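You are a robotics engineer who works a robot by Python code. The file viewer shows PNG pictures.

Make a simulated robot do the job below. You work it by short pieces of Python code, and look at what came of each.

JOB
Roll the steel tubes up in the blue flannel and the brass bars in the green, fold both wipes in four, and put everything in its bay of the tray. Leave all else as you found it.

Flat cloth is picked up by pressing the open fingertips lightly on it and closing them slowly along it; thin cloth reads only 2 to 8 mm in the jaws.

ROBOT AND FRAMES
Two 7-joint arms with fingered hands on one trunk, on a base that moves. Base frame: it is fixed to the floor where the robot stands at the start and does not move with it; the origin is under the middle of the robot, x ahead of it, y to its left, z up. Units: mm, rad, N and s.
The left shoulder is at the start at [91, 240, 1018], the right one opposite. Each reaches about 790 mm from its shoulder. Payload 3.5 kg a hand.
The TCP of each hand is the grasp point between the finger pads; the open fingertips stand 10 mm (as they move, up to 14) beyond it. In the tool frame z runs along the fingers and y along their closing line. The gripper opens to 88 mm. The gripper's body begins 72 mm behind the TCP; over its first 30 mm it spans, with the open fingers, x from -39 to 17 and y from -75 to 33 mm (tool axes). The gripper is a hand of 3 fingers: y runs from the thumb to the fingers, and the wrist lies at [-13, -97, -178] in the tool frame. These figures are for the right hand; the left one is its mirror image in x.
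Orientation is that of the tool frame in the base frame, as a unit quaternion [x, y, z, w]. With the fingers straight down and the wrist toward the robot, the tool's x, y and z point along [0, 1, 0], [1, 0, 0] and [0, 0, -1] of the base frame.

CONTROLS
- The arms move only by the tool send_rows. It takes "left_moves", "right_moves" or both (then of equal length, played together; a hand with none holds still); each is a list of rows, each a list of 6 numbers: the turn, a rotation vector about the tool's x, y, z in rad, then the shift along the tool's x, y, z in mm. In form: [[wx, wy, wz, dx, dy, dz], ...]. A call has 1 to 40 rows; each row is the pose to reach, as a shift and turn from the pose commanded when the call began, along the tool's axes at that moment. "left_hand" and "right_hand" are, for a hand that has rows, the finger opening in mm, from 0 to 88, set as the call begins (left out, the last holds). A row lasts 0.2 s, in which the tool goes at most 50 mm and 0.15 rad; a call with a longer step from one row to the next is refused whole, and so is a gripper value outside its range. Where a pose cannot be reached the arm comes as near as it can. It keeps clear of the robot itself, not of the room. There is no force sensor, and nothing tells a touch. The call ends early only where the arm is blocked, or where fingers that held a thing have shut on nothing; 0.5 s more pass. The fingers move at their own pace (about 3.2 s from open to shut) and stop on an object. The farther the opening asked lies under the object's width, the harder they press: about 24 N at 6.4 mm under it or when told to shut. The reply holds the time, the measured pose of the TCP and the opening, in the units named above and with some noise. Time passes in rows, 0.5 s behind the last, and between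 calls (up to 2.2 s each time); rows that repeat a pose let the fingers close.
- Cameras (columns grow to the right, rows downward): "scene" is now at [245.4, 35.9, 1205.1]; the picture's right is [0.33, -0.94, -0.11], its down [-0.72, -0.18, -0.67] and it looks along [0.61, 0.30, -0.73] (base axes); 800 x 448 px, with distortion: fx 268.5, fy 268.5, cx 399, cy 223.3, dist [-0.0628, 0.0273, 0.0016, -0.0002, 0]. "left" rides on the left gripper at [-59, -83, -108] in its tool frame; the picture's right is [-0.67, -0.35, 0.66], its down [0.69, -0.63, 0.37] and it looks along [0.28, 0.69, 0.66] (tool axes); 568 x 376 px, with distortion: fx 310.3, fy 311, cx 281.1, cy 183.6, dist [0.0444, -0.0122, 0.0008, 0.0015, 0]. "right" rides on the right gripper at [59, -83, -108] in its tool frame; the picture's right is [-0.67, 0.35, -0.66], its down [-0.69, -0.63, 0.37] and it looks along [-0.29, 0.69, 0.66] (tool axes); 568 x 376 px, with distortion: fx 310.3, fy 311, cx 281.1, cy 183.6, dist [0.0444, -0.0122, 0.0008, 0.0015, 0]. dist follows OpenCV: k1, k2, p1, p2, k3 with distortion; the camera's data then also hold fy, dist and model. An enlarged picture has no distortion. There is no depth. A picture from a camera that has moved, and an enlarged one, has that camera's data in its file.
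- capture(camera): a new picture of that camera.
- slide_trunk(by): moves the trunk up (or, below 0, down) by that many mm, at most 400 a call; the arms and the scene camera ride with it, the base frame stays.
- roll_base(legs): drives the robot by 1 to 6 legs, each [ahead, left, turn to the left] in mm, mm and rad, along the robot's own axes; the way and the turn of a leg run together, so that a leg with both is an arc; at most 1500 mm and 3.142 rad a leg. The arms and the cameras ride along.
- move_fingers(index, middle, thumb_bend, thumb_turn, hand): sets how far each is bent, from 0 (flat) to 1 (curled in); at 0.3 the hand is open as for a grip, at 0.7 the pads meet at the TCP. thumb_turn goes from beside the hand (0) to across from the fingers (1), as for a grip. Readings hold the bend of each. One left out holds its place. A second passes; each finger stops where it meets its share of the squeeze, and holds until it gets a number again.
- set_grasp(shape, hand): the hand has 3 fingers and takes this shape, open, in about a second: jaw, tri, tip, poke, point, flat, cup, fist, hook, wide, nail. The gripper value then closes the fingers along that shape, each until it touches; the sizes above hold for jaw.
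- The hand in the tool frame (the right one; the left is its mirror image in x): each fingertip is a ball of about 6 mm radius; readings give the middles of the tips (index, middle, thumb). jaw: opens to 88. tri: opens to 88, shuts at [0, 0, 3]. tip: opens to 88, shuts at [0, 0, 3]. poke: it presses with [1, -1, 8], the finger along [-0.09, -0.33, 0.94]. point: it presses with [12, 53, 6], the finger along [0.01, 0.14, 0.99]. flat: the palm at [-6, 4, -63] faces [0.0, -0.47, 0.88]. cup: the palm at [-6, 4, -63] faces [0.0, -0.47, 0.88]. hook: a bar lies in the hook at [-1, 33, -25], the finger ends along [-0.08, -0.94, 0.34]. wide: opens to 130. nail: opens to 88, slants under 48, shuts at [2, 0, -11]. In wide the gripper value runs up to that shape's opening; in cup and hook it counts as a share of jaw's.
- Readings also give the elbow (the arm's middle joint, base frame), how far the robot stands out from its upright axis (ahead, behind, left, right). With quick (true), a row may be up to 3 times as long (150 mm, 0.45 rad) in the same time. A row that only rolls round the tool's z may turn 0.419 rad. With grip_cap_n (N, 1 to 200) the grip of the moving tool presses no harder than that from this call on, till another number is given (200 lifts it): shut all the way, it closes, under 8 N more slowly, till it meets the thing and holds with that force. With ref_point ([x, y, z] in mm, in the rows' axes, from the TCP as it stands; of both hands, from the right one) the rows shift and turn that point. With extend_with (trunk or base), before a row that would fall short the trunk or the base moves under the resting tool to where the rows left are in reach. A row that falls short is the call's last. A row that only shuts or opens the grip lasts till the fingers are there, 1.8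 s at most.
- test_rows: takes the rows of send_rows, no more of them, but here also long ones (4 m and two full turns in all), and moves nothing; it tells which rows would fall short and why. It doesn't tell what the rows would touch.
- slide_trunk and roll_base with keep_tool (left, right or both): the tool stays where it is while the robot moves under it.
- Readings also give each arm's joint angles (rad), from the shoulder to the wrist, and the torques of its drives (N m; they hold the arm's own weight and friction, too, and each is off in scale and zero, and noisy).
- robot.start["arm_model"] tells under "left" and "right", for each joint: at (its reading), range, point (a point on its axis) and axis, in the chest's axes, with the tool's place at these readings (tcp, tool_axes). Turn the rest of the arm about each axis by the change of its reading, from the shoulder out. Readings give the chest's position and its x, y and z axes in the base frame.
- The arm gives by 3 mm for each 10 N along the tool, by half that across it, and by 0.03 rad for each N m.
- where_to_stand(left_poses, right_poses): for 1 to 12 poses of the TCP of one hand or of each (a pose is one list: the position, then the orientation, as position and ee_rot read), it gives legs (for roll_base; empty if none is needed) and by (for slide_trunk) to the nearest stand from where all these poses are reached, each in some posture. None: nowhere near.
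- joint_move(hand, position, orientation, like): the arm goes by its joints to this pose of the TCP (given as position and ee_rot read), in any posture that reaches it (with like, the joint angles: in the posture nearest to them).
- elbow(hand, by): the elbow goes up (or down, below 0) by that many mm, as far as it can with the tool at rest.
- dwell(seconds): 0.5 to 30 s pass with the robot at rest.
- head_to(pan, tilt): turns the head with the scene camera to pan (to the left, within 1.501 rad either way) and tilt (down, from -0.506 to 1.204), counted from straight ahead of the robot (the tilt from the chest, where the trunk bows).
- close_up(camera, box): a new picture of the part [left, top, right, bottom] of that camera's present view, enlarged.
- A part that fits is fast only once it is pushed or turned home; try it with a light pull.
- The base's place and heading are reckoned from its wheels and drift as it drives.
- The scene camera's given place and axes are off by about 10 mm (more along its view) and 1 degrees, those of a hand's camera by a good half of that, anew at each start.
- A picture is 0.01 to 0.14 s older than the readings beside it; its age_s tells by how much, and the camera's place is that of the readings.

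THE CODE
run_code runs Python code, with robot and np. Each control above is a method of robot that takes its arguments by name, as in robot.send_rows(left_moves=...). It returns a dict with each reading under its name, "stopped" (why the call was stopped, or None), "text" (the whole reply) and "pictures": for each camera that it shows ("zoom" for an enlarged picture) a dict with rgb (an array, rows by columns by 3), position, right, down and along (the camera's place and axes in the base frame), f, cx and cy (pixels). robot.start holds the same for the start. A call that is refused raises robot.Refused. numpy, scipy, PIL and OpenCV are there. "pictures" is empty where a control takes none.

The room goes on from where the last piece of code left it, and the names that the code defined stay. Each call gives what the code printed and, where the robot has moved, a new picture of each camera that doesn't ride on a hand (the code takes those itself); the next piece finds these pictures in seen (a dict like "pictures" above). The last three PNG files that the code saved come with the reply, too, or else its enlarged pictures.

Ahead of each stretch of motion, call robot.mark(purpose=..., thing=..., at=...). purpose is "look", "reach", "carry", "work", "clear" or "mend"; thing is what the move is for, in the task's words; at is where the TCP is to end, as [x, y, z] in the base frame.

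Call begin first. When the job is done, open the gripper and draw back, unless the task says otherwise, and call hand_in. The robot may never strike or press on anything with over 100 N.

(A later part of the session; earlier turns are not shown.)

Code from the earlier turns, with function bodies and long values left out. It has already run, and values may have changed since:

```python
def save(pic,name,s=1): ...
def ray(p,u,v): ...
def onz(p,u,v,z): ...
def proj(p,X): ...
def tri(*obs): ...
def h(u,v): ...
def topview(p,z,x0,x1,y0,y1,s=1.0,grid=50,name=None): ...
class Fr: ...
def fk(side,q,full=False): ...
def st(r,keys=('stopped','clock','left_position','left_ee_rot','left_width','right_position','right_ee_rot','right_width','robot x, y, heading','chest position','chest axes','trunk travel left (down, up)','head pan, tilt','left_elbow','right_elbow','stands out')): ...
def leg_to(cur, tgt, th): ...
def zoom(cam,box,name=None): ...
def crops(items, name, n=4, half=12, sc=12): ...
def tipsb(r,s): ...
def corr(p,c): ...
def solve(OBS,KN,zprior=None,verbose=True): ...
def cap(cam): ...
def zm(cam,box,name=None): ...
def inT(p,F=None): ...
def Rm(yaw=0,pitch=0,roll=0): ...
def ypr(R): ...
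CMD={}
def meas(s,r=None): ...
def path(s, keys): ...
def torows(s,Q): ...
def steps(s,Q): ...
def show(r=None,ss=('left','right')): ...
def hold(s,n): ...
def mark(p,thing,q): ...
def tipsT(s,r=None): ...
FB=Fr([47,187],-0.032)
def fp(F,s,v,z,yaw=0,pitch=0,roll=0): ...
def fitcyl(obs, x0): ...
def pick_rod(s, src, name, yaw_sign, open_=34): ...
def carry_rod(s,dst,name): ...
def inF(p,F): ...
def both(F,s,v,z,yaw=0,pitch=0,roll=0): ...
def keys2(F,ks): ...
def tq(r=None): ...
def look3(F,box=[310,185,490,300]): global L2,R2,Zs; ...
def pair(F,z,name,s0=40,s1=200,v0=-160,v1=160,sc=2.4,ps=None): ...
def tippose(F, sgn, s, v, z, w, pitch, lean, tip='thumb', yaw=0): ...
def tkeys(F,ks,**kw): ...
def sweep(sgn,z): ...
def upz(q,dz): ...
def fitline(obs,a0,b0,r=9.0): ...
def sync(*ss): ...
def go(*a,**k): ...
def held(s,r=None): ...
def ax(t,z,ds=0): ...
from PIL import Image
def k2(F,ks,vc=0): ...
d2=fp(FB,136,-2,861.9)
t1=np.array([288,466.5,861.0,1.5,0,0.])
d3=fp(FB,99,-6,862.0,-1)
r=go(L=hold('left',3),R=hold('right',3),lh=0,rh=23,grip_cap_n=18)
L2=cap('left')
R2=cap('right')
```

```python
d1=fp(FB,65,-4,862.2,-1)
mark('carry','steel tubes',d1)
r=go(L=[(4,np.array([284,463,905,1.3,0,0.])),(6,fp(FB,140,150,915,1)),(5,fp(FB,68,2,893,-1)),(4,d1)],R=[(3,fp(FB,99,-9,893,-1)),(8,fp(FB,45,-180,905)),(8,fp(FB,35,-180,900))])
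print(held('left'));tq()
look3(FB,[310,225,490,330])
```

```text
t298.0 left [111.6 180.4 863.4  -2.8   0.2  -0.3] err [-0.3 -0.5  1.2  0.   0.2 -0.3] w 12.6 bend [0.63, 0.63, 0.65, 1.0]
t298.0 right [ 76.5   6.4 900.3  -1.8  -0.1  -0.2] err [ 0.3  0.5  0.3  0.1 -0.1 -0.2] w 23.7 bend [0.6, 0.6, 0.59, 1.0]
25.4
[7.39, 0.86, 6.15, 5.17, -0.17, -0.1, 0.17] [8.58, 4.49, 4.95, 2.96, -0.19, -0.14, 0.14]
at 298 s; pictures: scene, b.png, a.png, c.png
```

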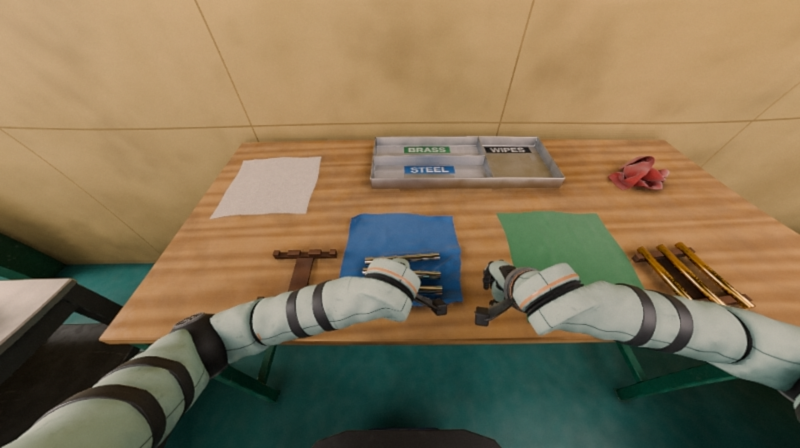

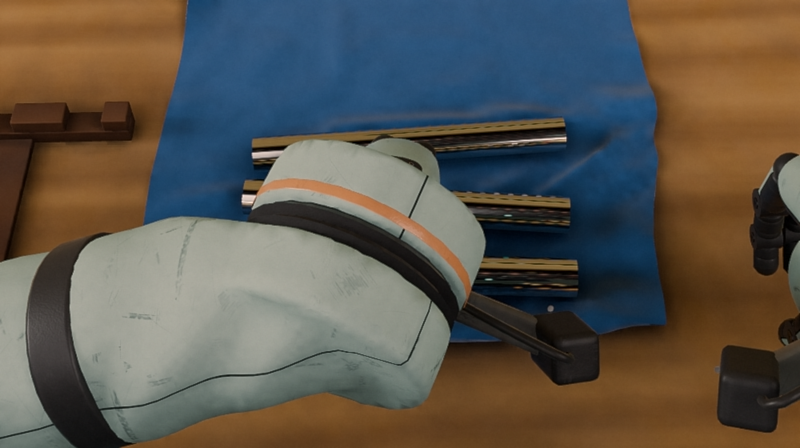

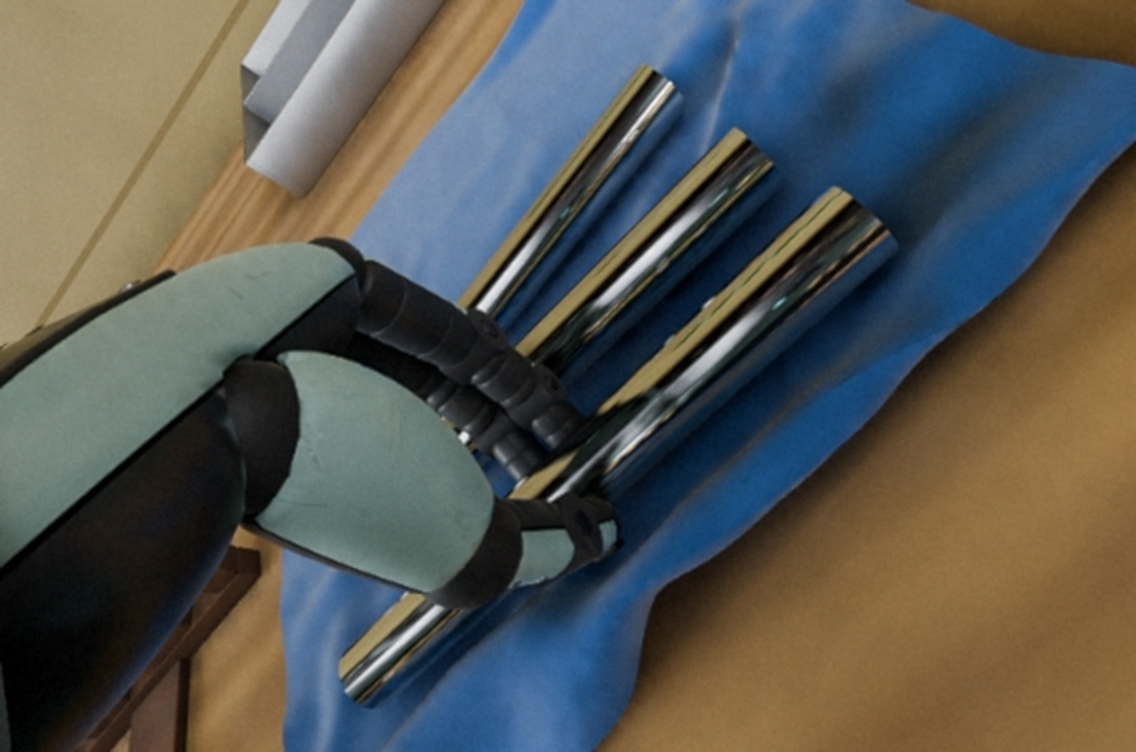

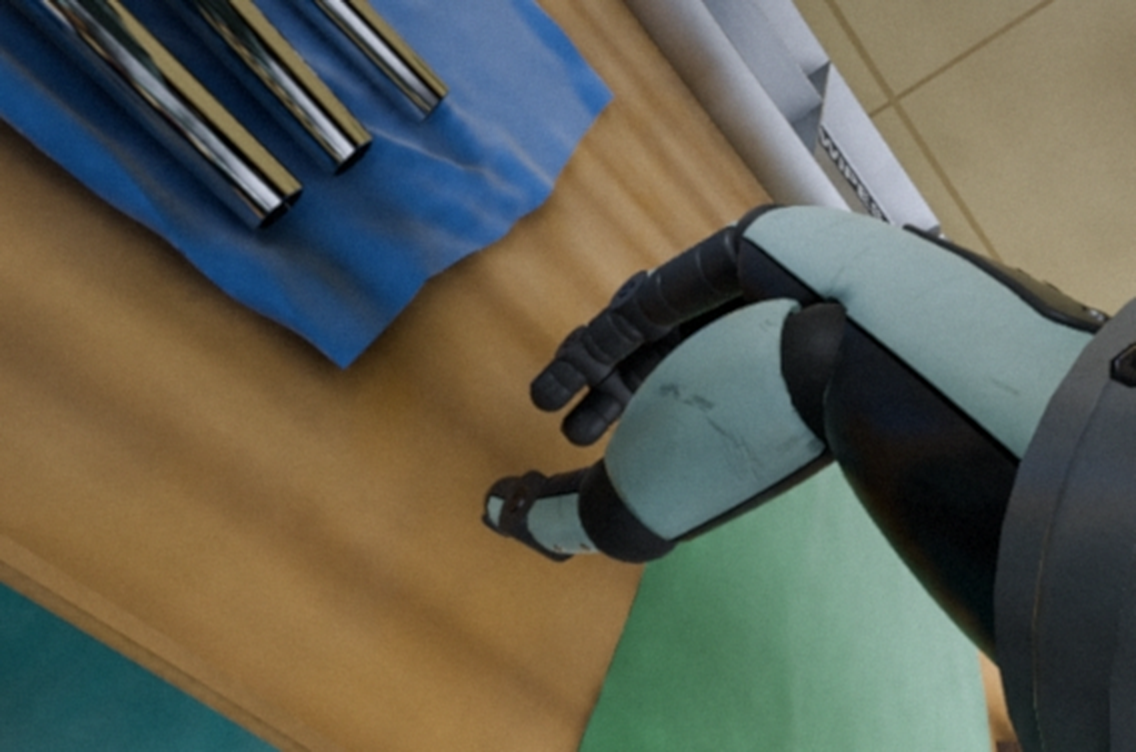

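```python
mark('clear','steel tubes',upz(CMD['left'],30))
go(L=hold('left',2),lh=23,quiet=True)
mark('reach','blue flannel',fp(FB,22,106,858))
r=go(L=[(3,fp(FB,65,-2,892,-1)),(6,fp(FB,22,106,890))],R=[(3,CMD['right']),(6,fp(FB,36,-112,890))])
look3(FB,[310,225,490,330])
pair(FB,852,'b.png',-20,170,-160,160,2.4)
```

```text
t302.4 left [ 71.7 291.4 891.7  -1.9   0.1  -0.1] err [-0.7 -0.8  1.7 -0.1  0.1 -0.1] w 24.4 bend [0.6, 0.59, 0.58, 1.0]
t302.4 right [ 80.3  75.1 891.1  -1.8  -0.1  -0.2] err [ 0.9  1.2  1.1  0.1 -0.1 -0.2] w 23.7 bend [0.6, 0.6, 0.59, 1.0]
at 302 s; pictures: scene, a.png, c.png, b.png
```

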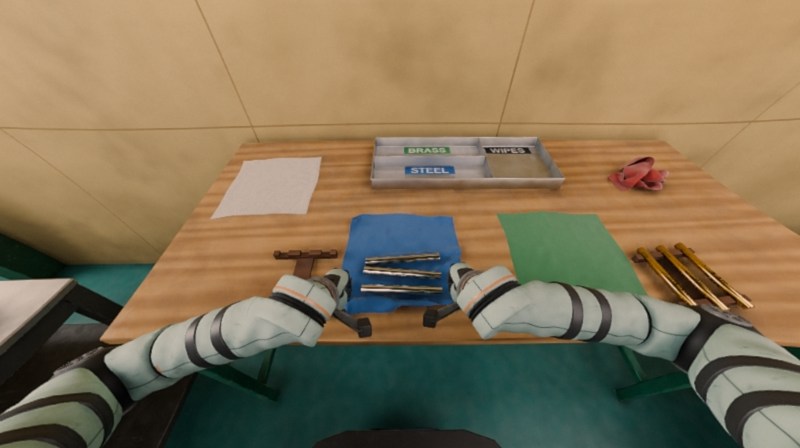

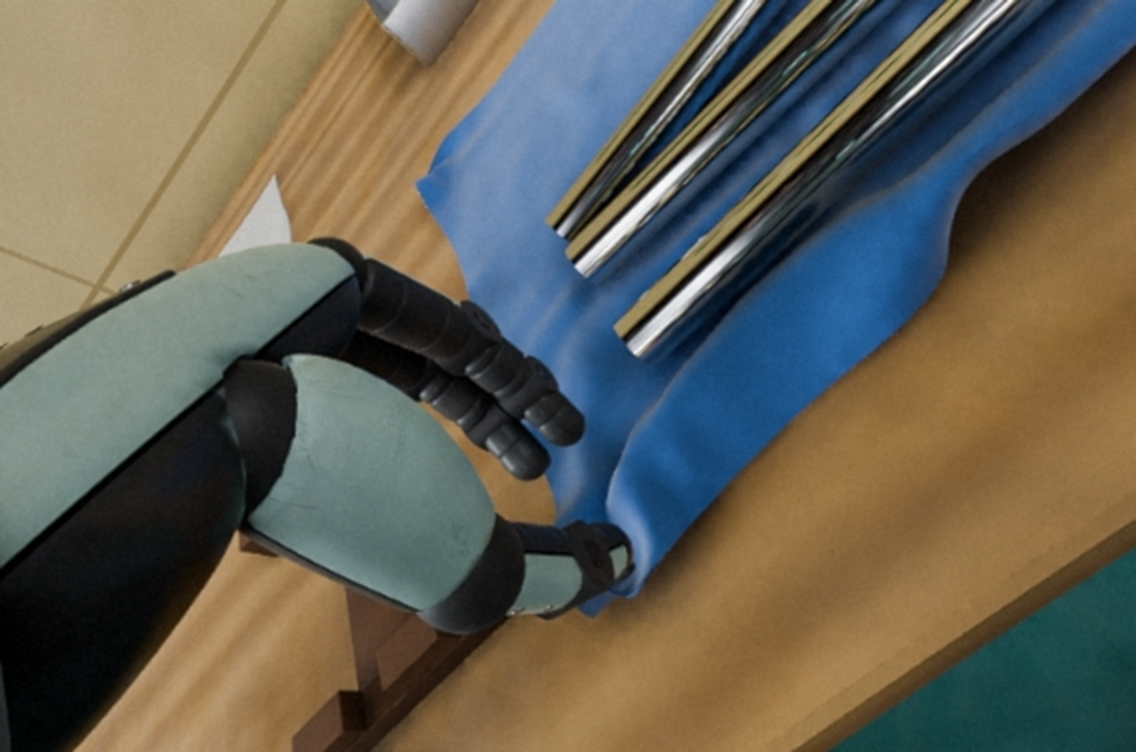

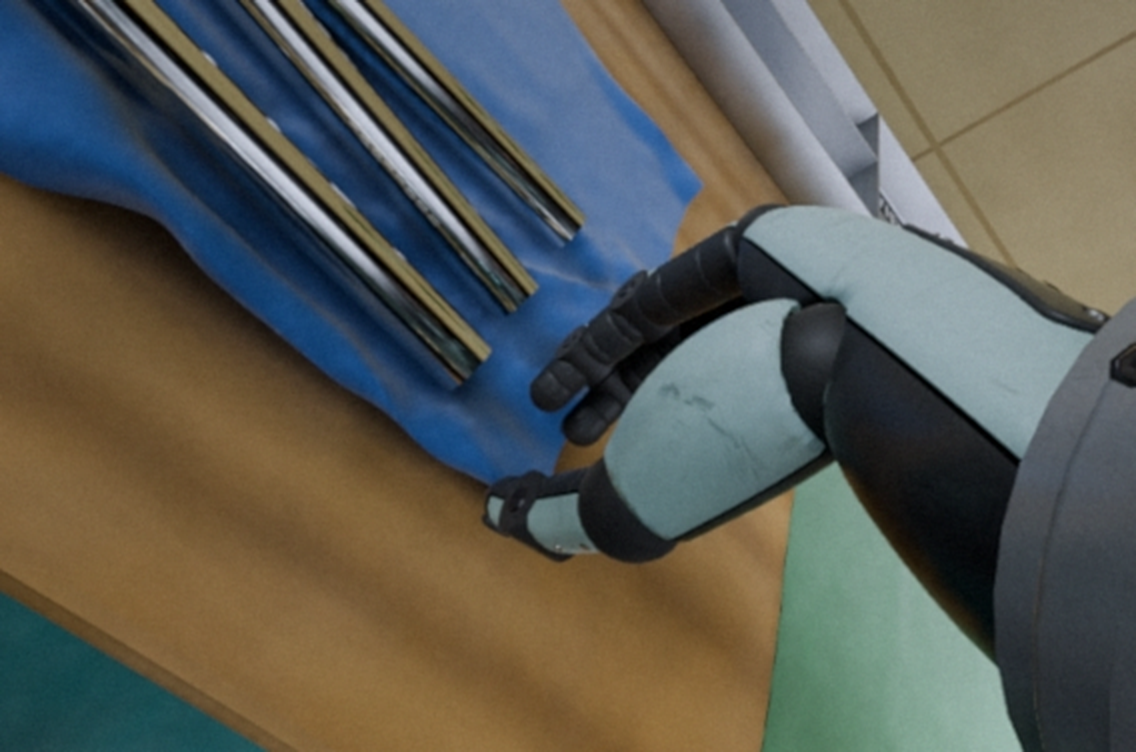

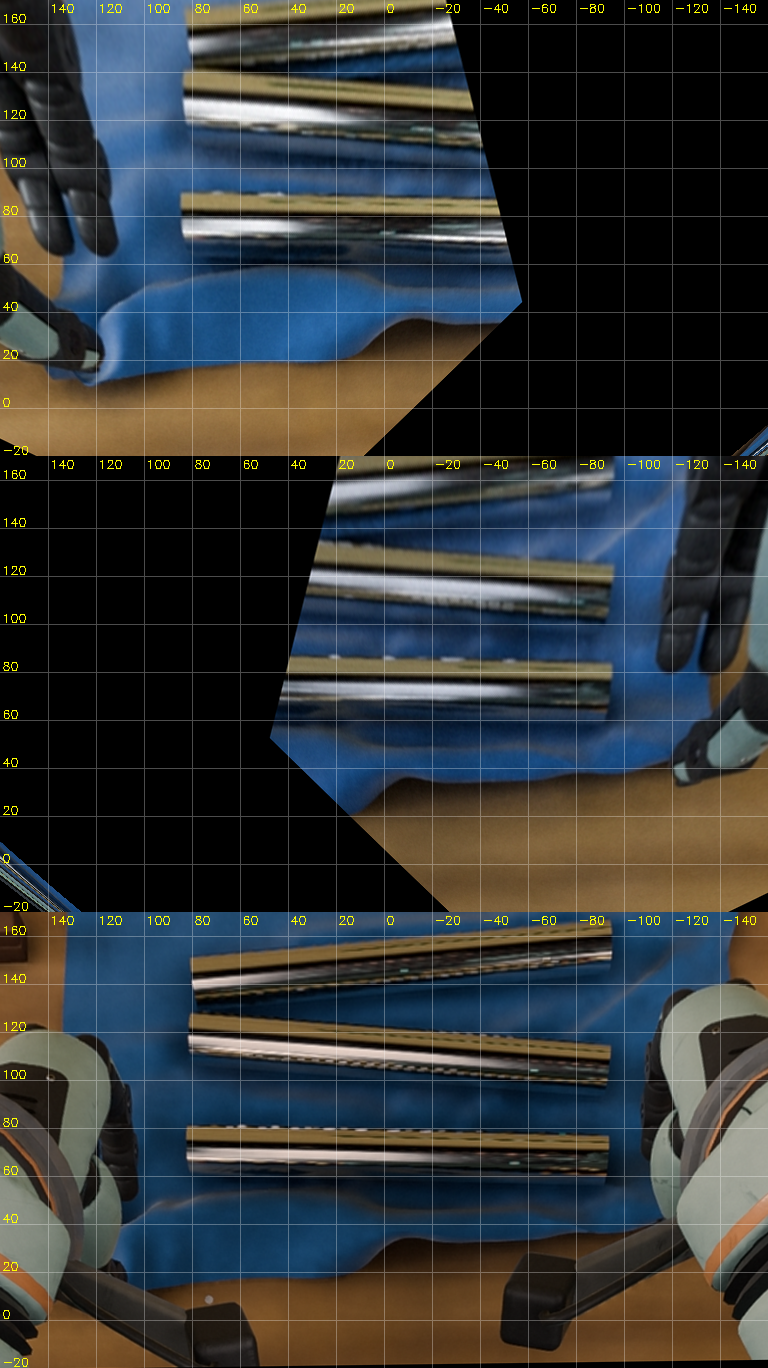

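```python
a=fp(FB,21,101,857.4);b=fp(FB,41,-114,857.8)
mark('reach','blue flannel',a)
go(L=[(2,upz(a,12)),(3,a)],R=[(2,upz(b,12)),(3,b)]);tq()
r=go(L=[(5,fp(FB,29,101,857.6)),(3,fp(FB,29,101,857.8))],R=[(5,fp(FB,47,-114,858.0)),(3,fp(FB,47,-114,858.2))],lh=0,rh=0,grip_cap_n=16)
print(held('left'),held('right'));tq()
look3(FB,[310,225,490,330])
```

```text
t303.9 left [ 70.5 286.5 860.2  -1.9  -0.1  -0.1] err [-0.7 -0.7  2.8 -0.1 -0.1 -0.1] w 24.8 bend [0.6, 0.6, 0.58, 1.0]
t303.9 right [ 85.4  73.  860.5  -1.8  -0.5  -0.2] err [ 1.   1.2  2.7  0.1 -0.5 -0.2] w 24.1 bend [0.6, 0.6, 0.59, 1.0]
[4.63, 2.75, 3.76, 3.61, 0.15, 0.14, 0.1] [6.67, 2.24, 2.74, 2.17, 0.53, 0.33, 0.04]
t307.4 left [ 77.8 286.2 861.   -1.9   0.2   0. ] err [-1.4 -0.9  3.2 -0.1  0.2  0. ] w 0.0 bend [0.69, 0.73, 0.7, 1.0]
t307.4 right [ 91.2  73.1 860.5  -1.8  -0.1  -0.2] err [ 0.8  1.5  2.3  0.1 -0.1 -0.2] w 0.0 bend [0.71, 0.71, 0.7, 1.0]
7.1 -1.0
[4.71, 2.53, 4.07, 3.32, -0.13, 0.0, 0.12] [7.86, 2.38, 3.94, 2.33, -0.1, -0.06, 0.11]
at 307 s; pictures: scene, b.png, a.png, c.png
```

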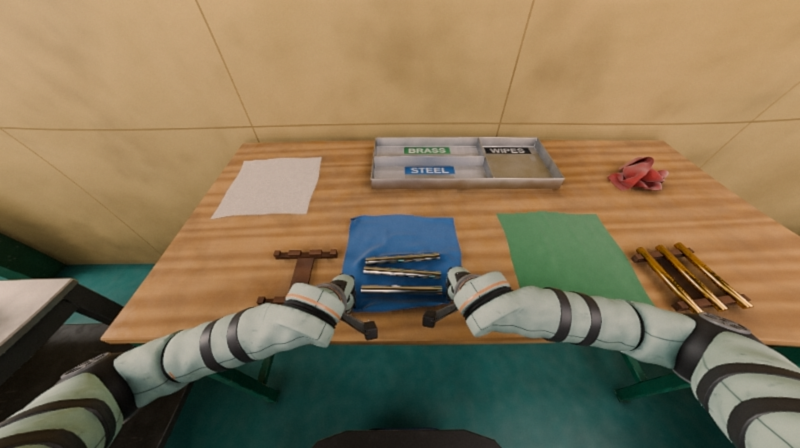

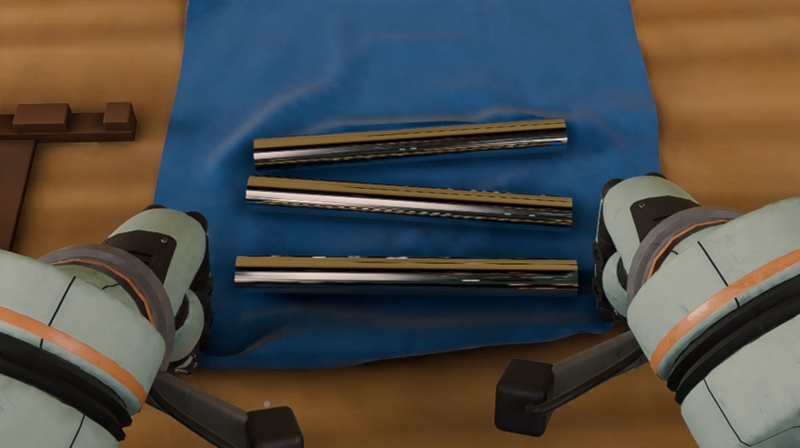

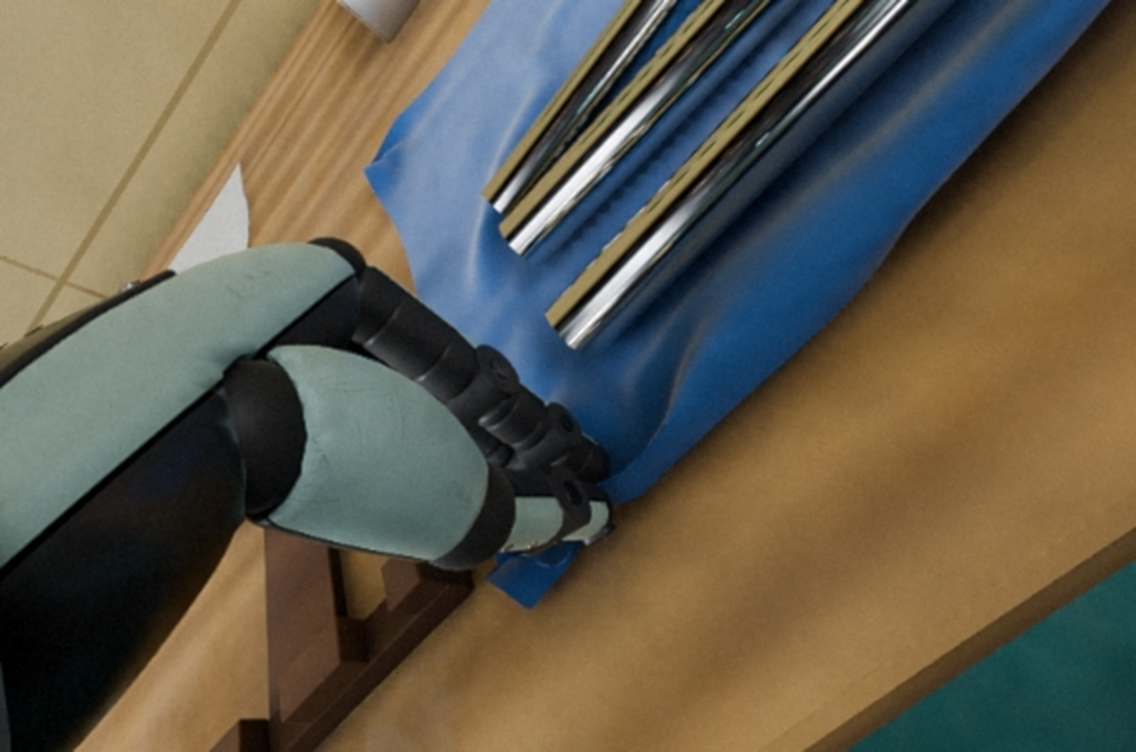

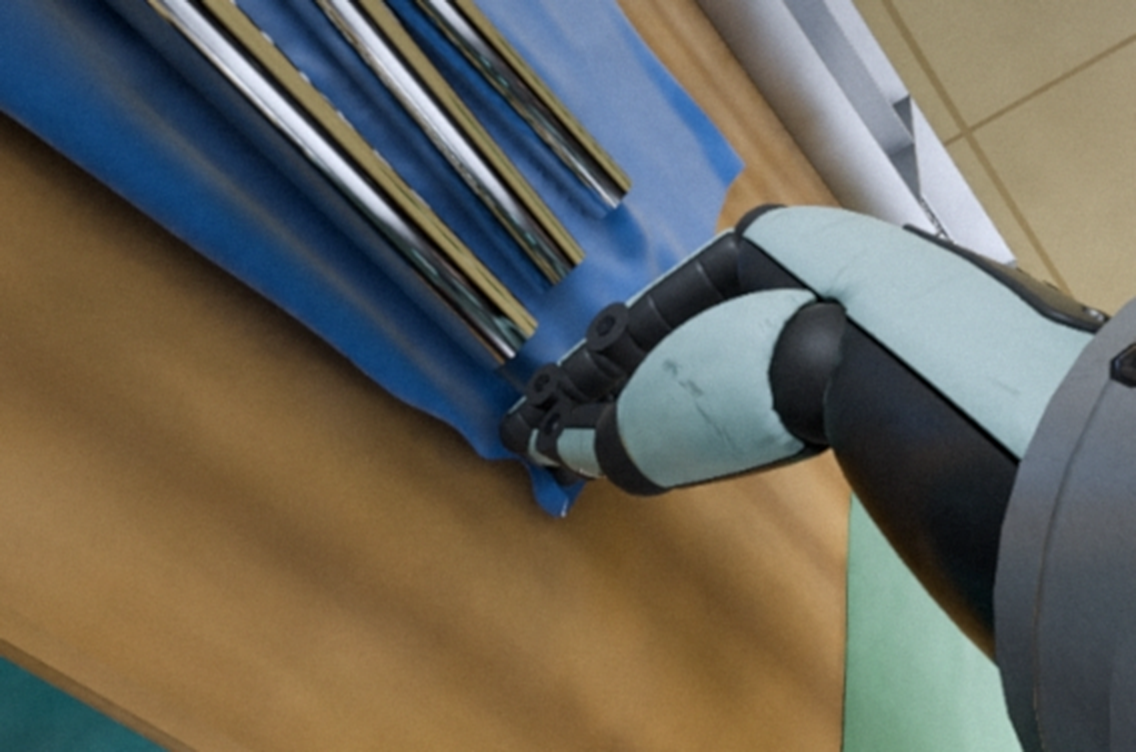

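```python
L=[(2,fp(FB,31,101,871,0,3)),(3,fp(FB,49,102,888,0,10)),(3,fp(FB,79,102,894,0,17))]
R=[(2,fp(FB,48,-114,865,0,3)),(3,fp(FB,56,-115,875,0,10)),(3,fp(FB,74,-115,883,0,17))]
mark('work','blue flannel',fp(FB,160,102,882))
r=go(L=L,R=R);print(held('left'),held('right'));tq()
look3(FB,[310,225,490,330])
```

```text
t310.1 left [128.8 285.8 895.4  -2.   16.7  -0.2] err [-0.4 -0.7  1.4 -0.2 -0.3 -0.2] w 0.0 bend [0.69, 0.73, 0.7, 1.0]
t310.1 right [118.3  70.  882.9  -2.1  16.7   0.2] err [ 1.   0.4 -0.1 -0.2 -0.3  0.2] w 0.0 bend [0.71, 0.71, 0.7, 1.0]
6.7 -1.0
[7.55, 2.87, 6.5, 3.82, -0.04, 0.02, 0.08] [10.95, 2.24, 5.31, 2.38, -0.14, 0.0, 0.11]
at 310 s; pictures: scene, b.png, a.png, c.png
```

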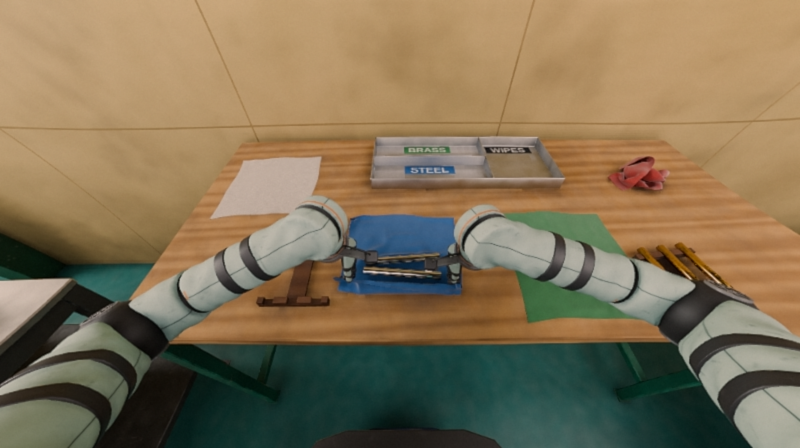

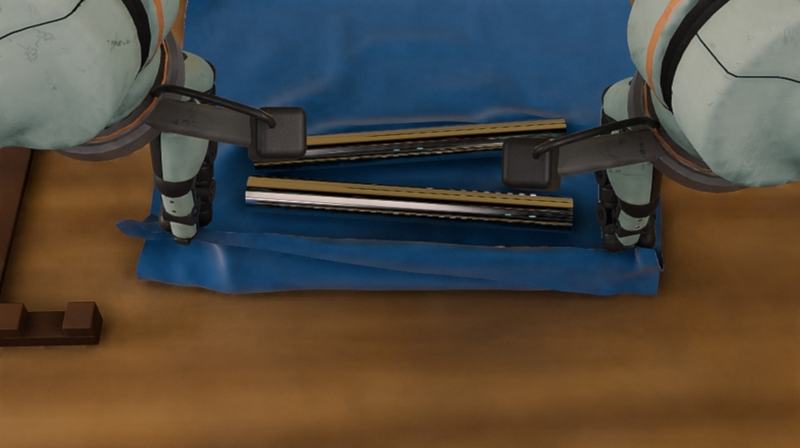

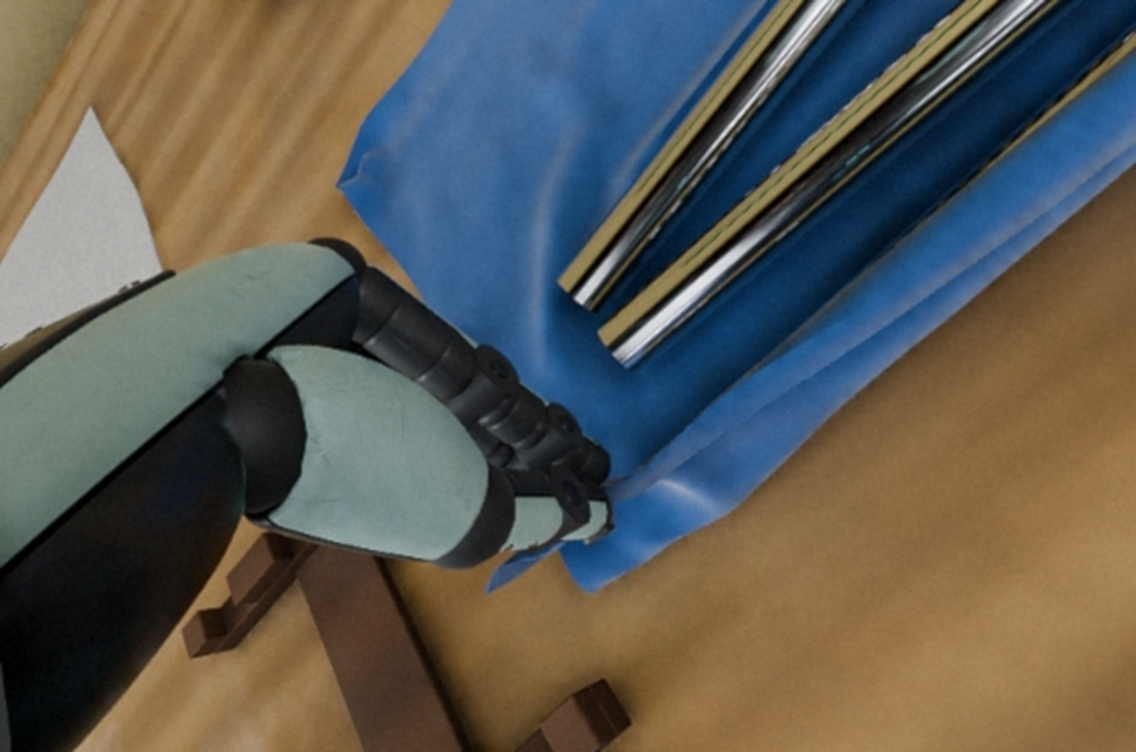

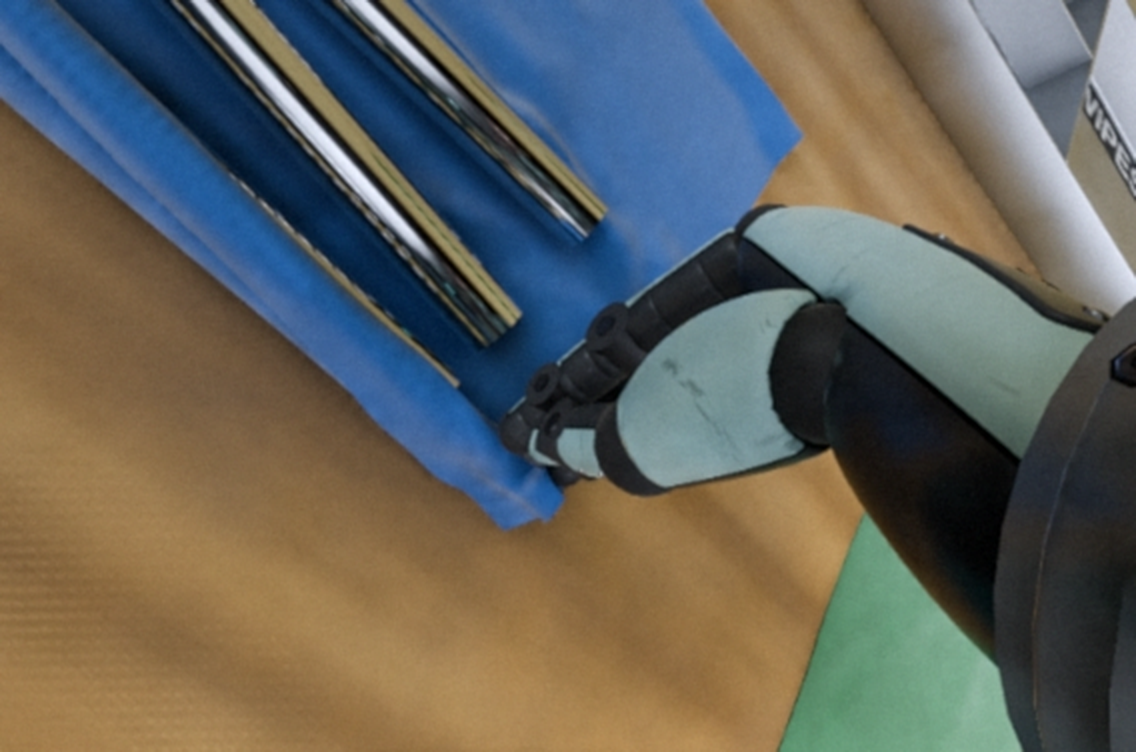

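```python
L=[(5,fp(FB,116,102,892,0,24)),(7,fp(FB,156,102,885,0,30))]
R=[(5,fp(FB,114,-115,888,0,24)),(7,fp(FB,159,-115,885,0,30))]
r=go(L=L,R=R);print(held('left'),held('right'));tq()
look3(FB,[310,225,490,330])
```

```text
t313.0 left [205.8 283.1 886.5  -1.6  29.8  -0. ] err [-0.4 -0.8  1.5  0.2 -0.2 -0. ] w 0.0 bend [0.69, 0.73, 0.7, 1.0]
t313.0 right [203.4  67.7 885.7  -2.1  29.7  -0.1] err [ 1.2  0.7  0.7 -0.2 -0.3 -0.1] w 0.0 bend [0.71, 0.71, 0.7, 1.0]
6.7 -1.0
[9.88, 3.4, 6.45, 3.77, 0.04, 0.05, 0.06] [13.65, 3.32, 5.37, 2.68, -0.11, 0.03, 0.05]
at 313 s; pictures: scene, b.png, a.png, c.png
```

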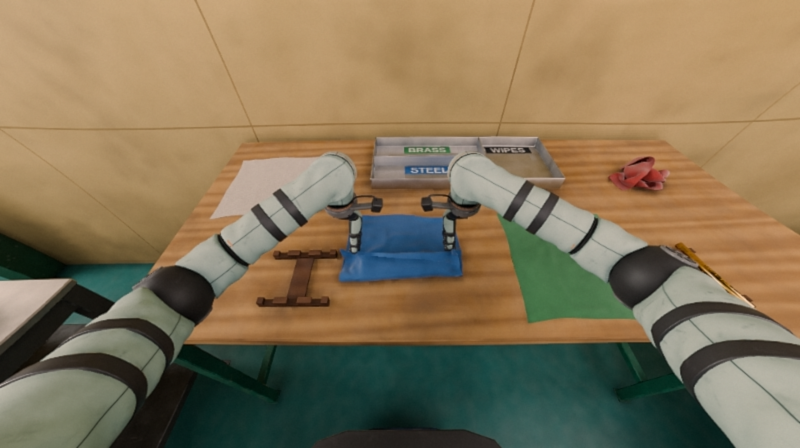

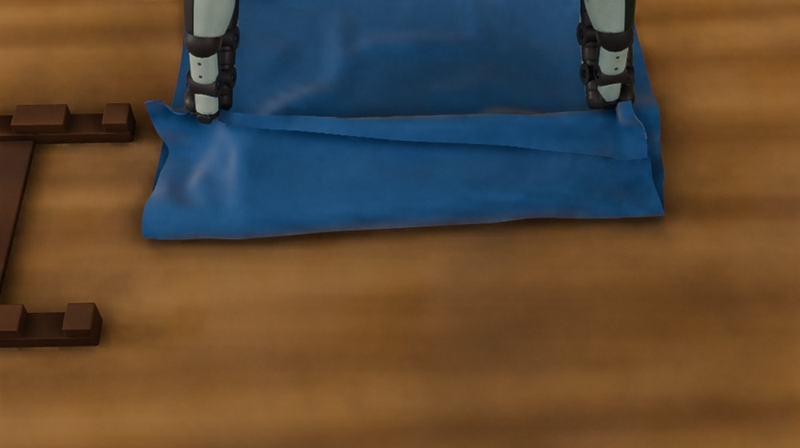

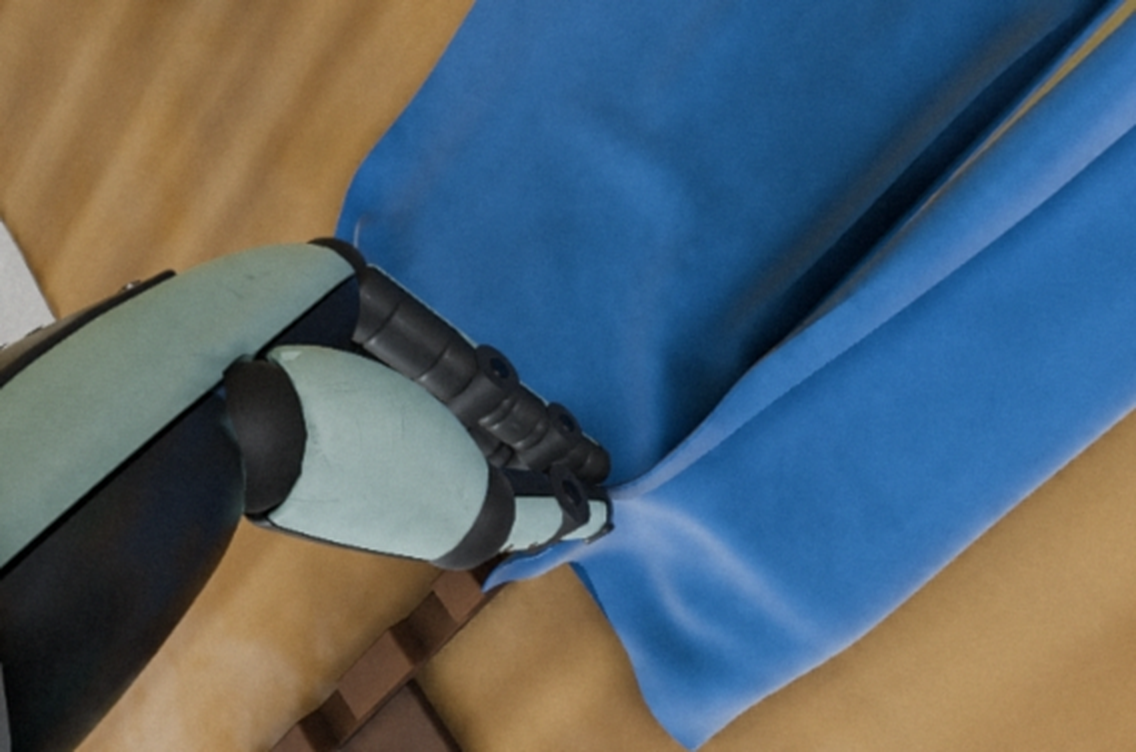

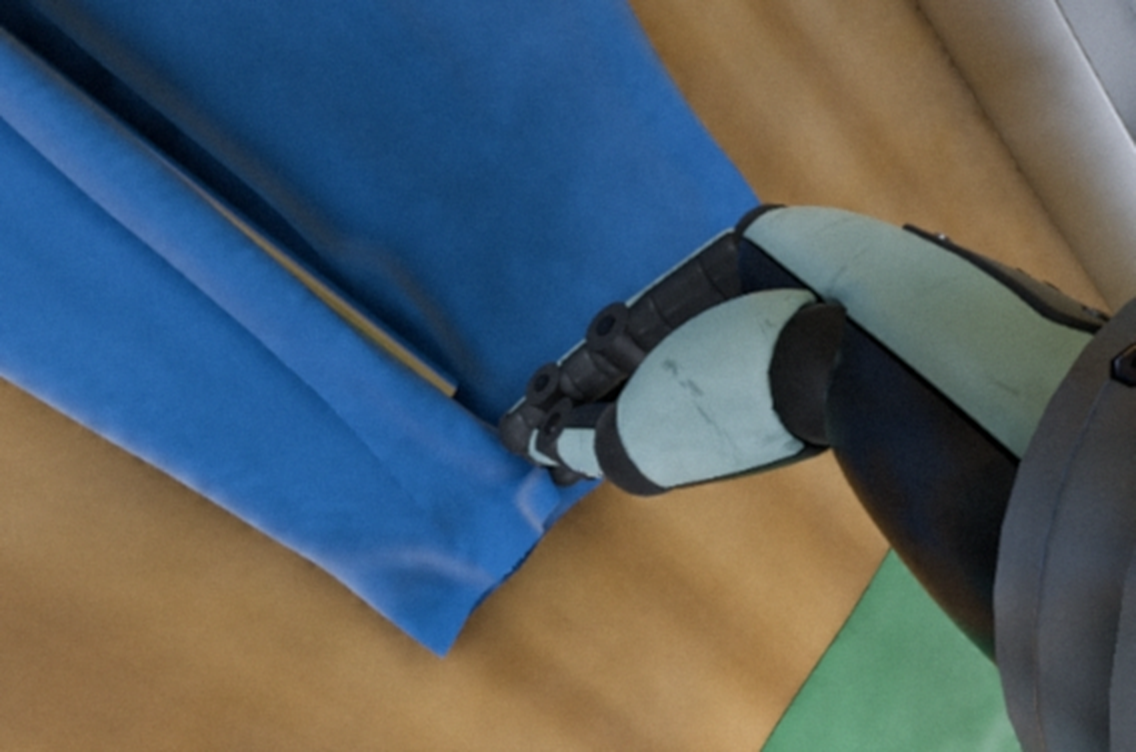

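```python
pair(FB,864,'b.png',60,200,-160,160,2.6)
Za=zm('right',[100,90,260,215],'c.png');Zb=zm('left',[330,0,568,200],'a.png')
```

```text
at 313 s; pictures: b.png, c.png, a.png
```

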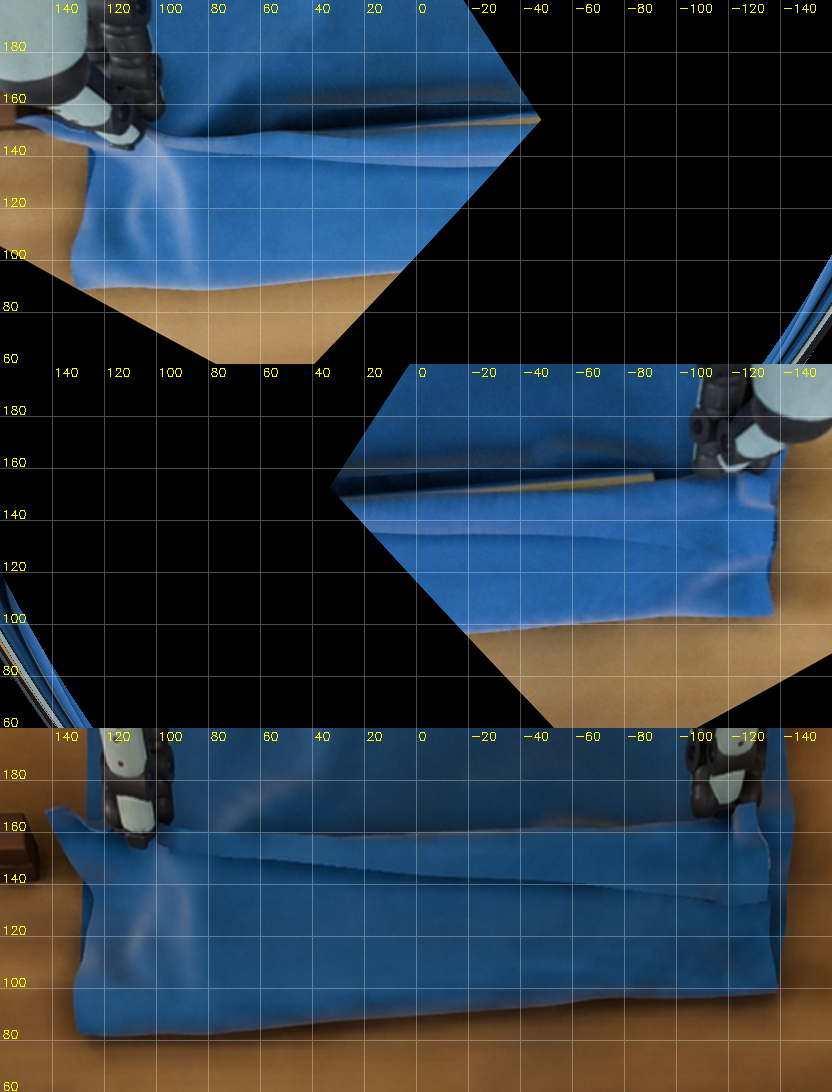

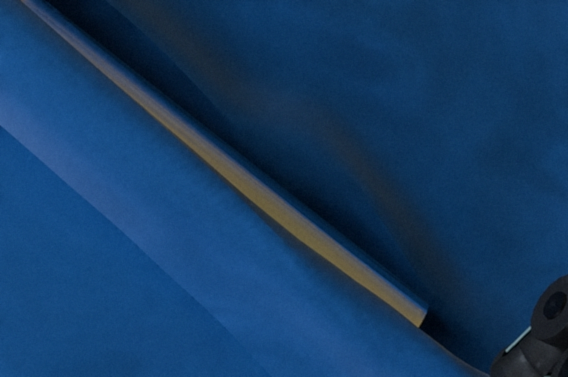

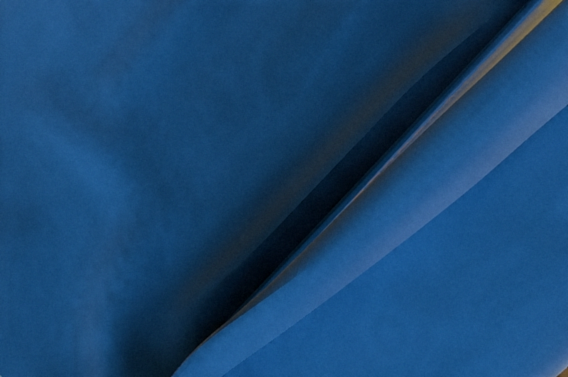

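```python
mark('work','blue flannel',fp(FB,164,102,867))
go(L=[(2,fp(FB,163,102,878,0,30)),(3,fp(FB,164,102,867,0,30))],R=[(2,fp(FB,165,-115,879,0,30)),(3,fp(FB,168,-115,869,0,30))]);tq()
mark('clear','blue flannel',fp(FB,185,102,895))
go(L=hold('left',2),R=hold('right',2),lh=18,rh=18,quiet=True)
mark('reach','blue flannel',fp(FB,278,104,858))
r=go(L=[(3,fp(FB,182,102,892,0,26)),(6,fp(FB,276,104,888,0,0))],R=[(3,fp(FB,186,-115,893,0,26)),(6,fp(FB,274,-112,888,0,0))],lh=24,rh=24)
look3(FB,[310,190,490,295])
pair(FB,852,'c.png',200,330,-160,160,2.6)
```

```text
t314.6 left [213.9 282.6 868.2  -1.7  29.9  -0.1] err [-0.3 -1.1  1.2  0.1 -0.1 -0.1] w 0.0 bend [0.69, 0.73, 0.7, 1.0]
t314.6 right [211.9  67.5 868.8  -2.   29.8  -0.1] err [ 0.6  0.8 -0.2 -0.1 -0.2 -0.1] w 0.0 bend [0.71, 0.71, 0.7, 1.0]
[9.47, 3.16, 5.96, 4.33, -0.03, -0.03, 0.08] [13.48, 3.59, 5.01, 2.45, -0.13, -0.11, 0.05]
t318.0 left [325.6 281.5 889.7  -1.8   0.1  -0.2] err [-0.5 -0.7  1.7  0.1  0.1 -0.2] w 22.2 bend [0.59, 0.59, 0.6, 1.0]
t318.0 right [318.2  66.8 888.8  -1.9  -0.2   0.1] err [ 0.9  0.5  0.8 -0.1 -0.2  0.1] w 23.7 bend [0.6, 0.59, 0.6, 1.0]
at 318 s; pictures: scene, b.png, a.png, c.png
```

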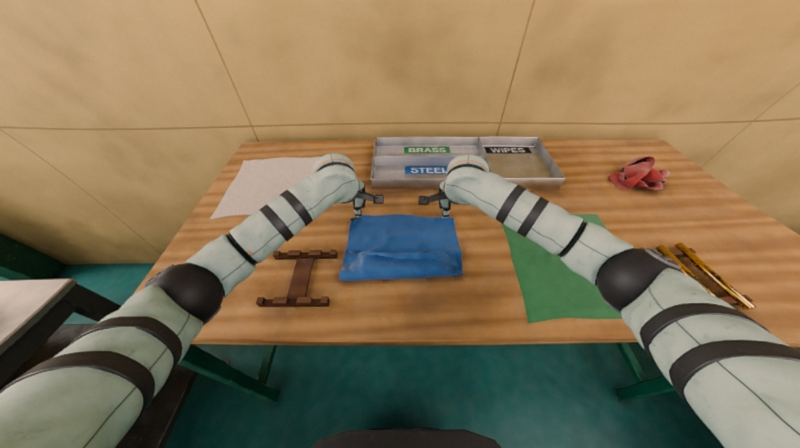

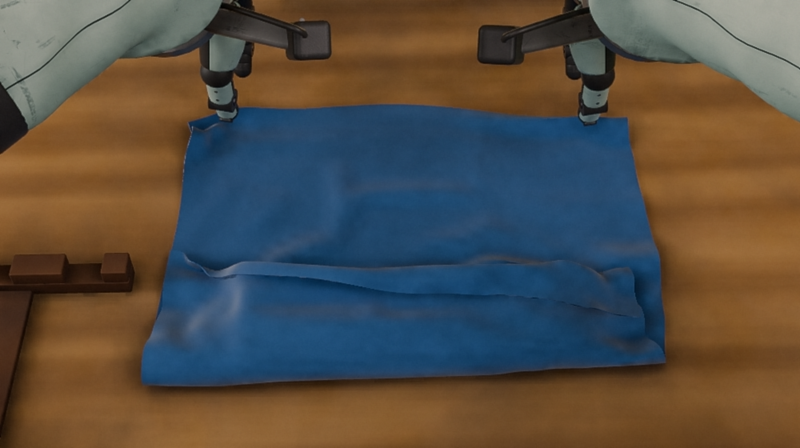

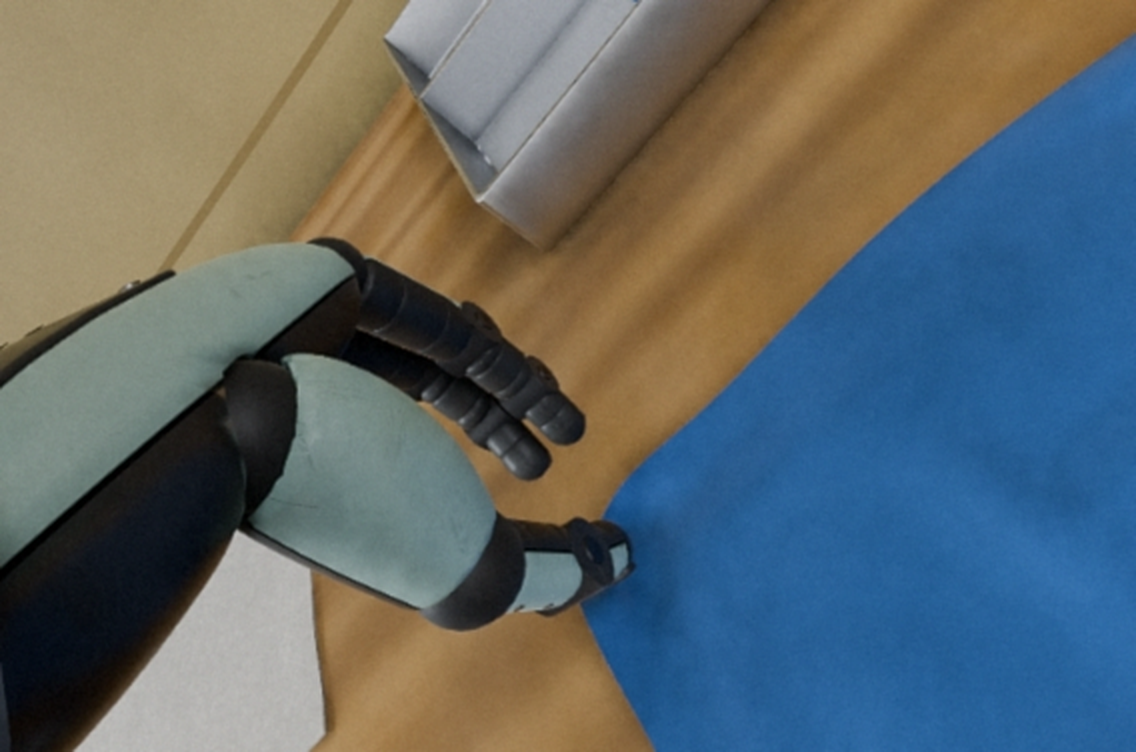

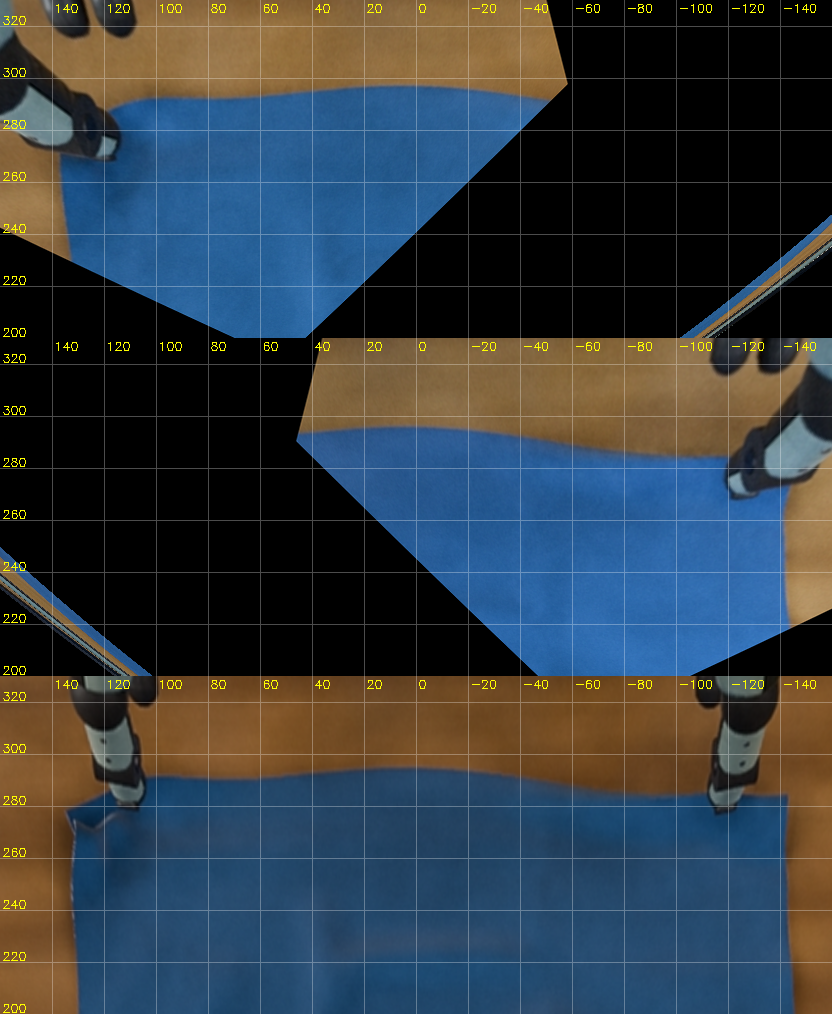

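```python
a=fp(FB,284,101,857.4);b=fp(FB,276,-114,857.6)
mark('reach','blue flannel',a)
go(L=[(2,upz(a,12)),(3,a)],R=[(2,upz(b,12)),(3,b)]);tq()
r=go(L=[(5,fp(FB,277,101,857.6)),(3,fp(FB,277,101,857.8))],R=[(5,fp(FB,269,-114,857.8)),(3,fp(FB,269,-114,858.0))],lh=0,rh=0,grip_cap_n=16)
print(held('left'),held('right'));tq()
mark('work','blue flannel',fp(FB,50,101,864))
r=go(L=[(2,fp(FB,274,101,872,0,-1)),(3,fp(FB,250,102,915,0,-6))],R=[(2,fp(FB,266,-114,871,0,-1)),(3,fp(FB,246,-115,910,0,-6))])
print(held('left'),held('right'))
look3(FB,[310,190,490,295])
```

```text
t319.3 left [333.5 278.2 860.6  -1.8   0.   -0.2] err [-0.6 -0.7  3.2  0.1  0.  -0.2] w 22.6 bend [0.59, 0.59, 0.6, 1.0]
t319.3 right [319.6  64.  860.3  -2.   -0.2   0.1] err [ 0.3 -0.3  2.7 -0.2 -0.2  0.1] w 23.7 bend [0.6, 0.59, 0.6, 1.0]
[9.25, 2.04, 4.47, 3.59, 0.11, 0.16, 0.06] [12.61, 1.92, 4.21, 1.98, 0.14, 0.1, 0.03]
t322.5 left [326.8 278.2 860.9  -1.8   0.   -0.2] err [-0.3 -0.9  3.1  0.1  0.  -0.2] w 0.0 bend [0.71, 0.72, 0.7, 1.0]
t322.5 right [313.3  64.6 861.1  -2.   -0.3   0.2] err [ 1.   0.2  3.1 -0.2 -0.3  0.2] w 0.0 bend [0.7, 0.71, 0.7, 1.0]
6.5 6.7
[8.38, 2.86, 4.57, 3.14, 0.03, -0.09, 0.06] [10.47, 1.43, 3.07, 1.85, 0.51, -0.02, 0.01]
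t324.3 left [299.6 280.3 916.6  -1.9  -6.1  -0.1] err [-0.5 -0.7  1.6 -0.1 -0.1 -0.1] w 0.0 bend [0.71, 0.72, 0.7, 1.0]
t324.3 right [289.7  64.  910.5  -2.1  -6.1  -0.1] err [ 0.5 -0.2  0.5 -0.2 -0.1 -0.1] w 0.0 bend [0.7, 0.72, 0.7, 1.0]
6.5 7.0
at 326 s; pictures: scene, b.png, a.png, c.png
```

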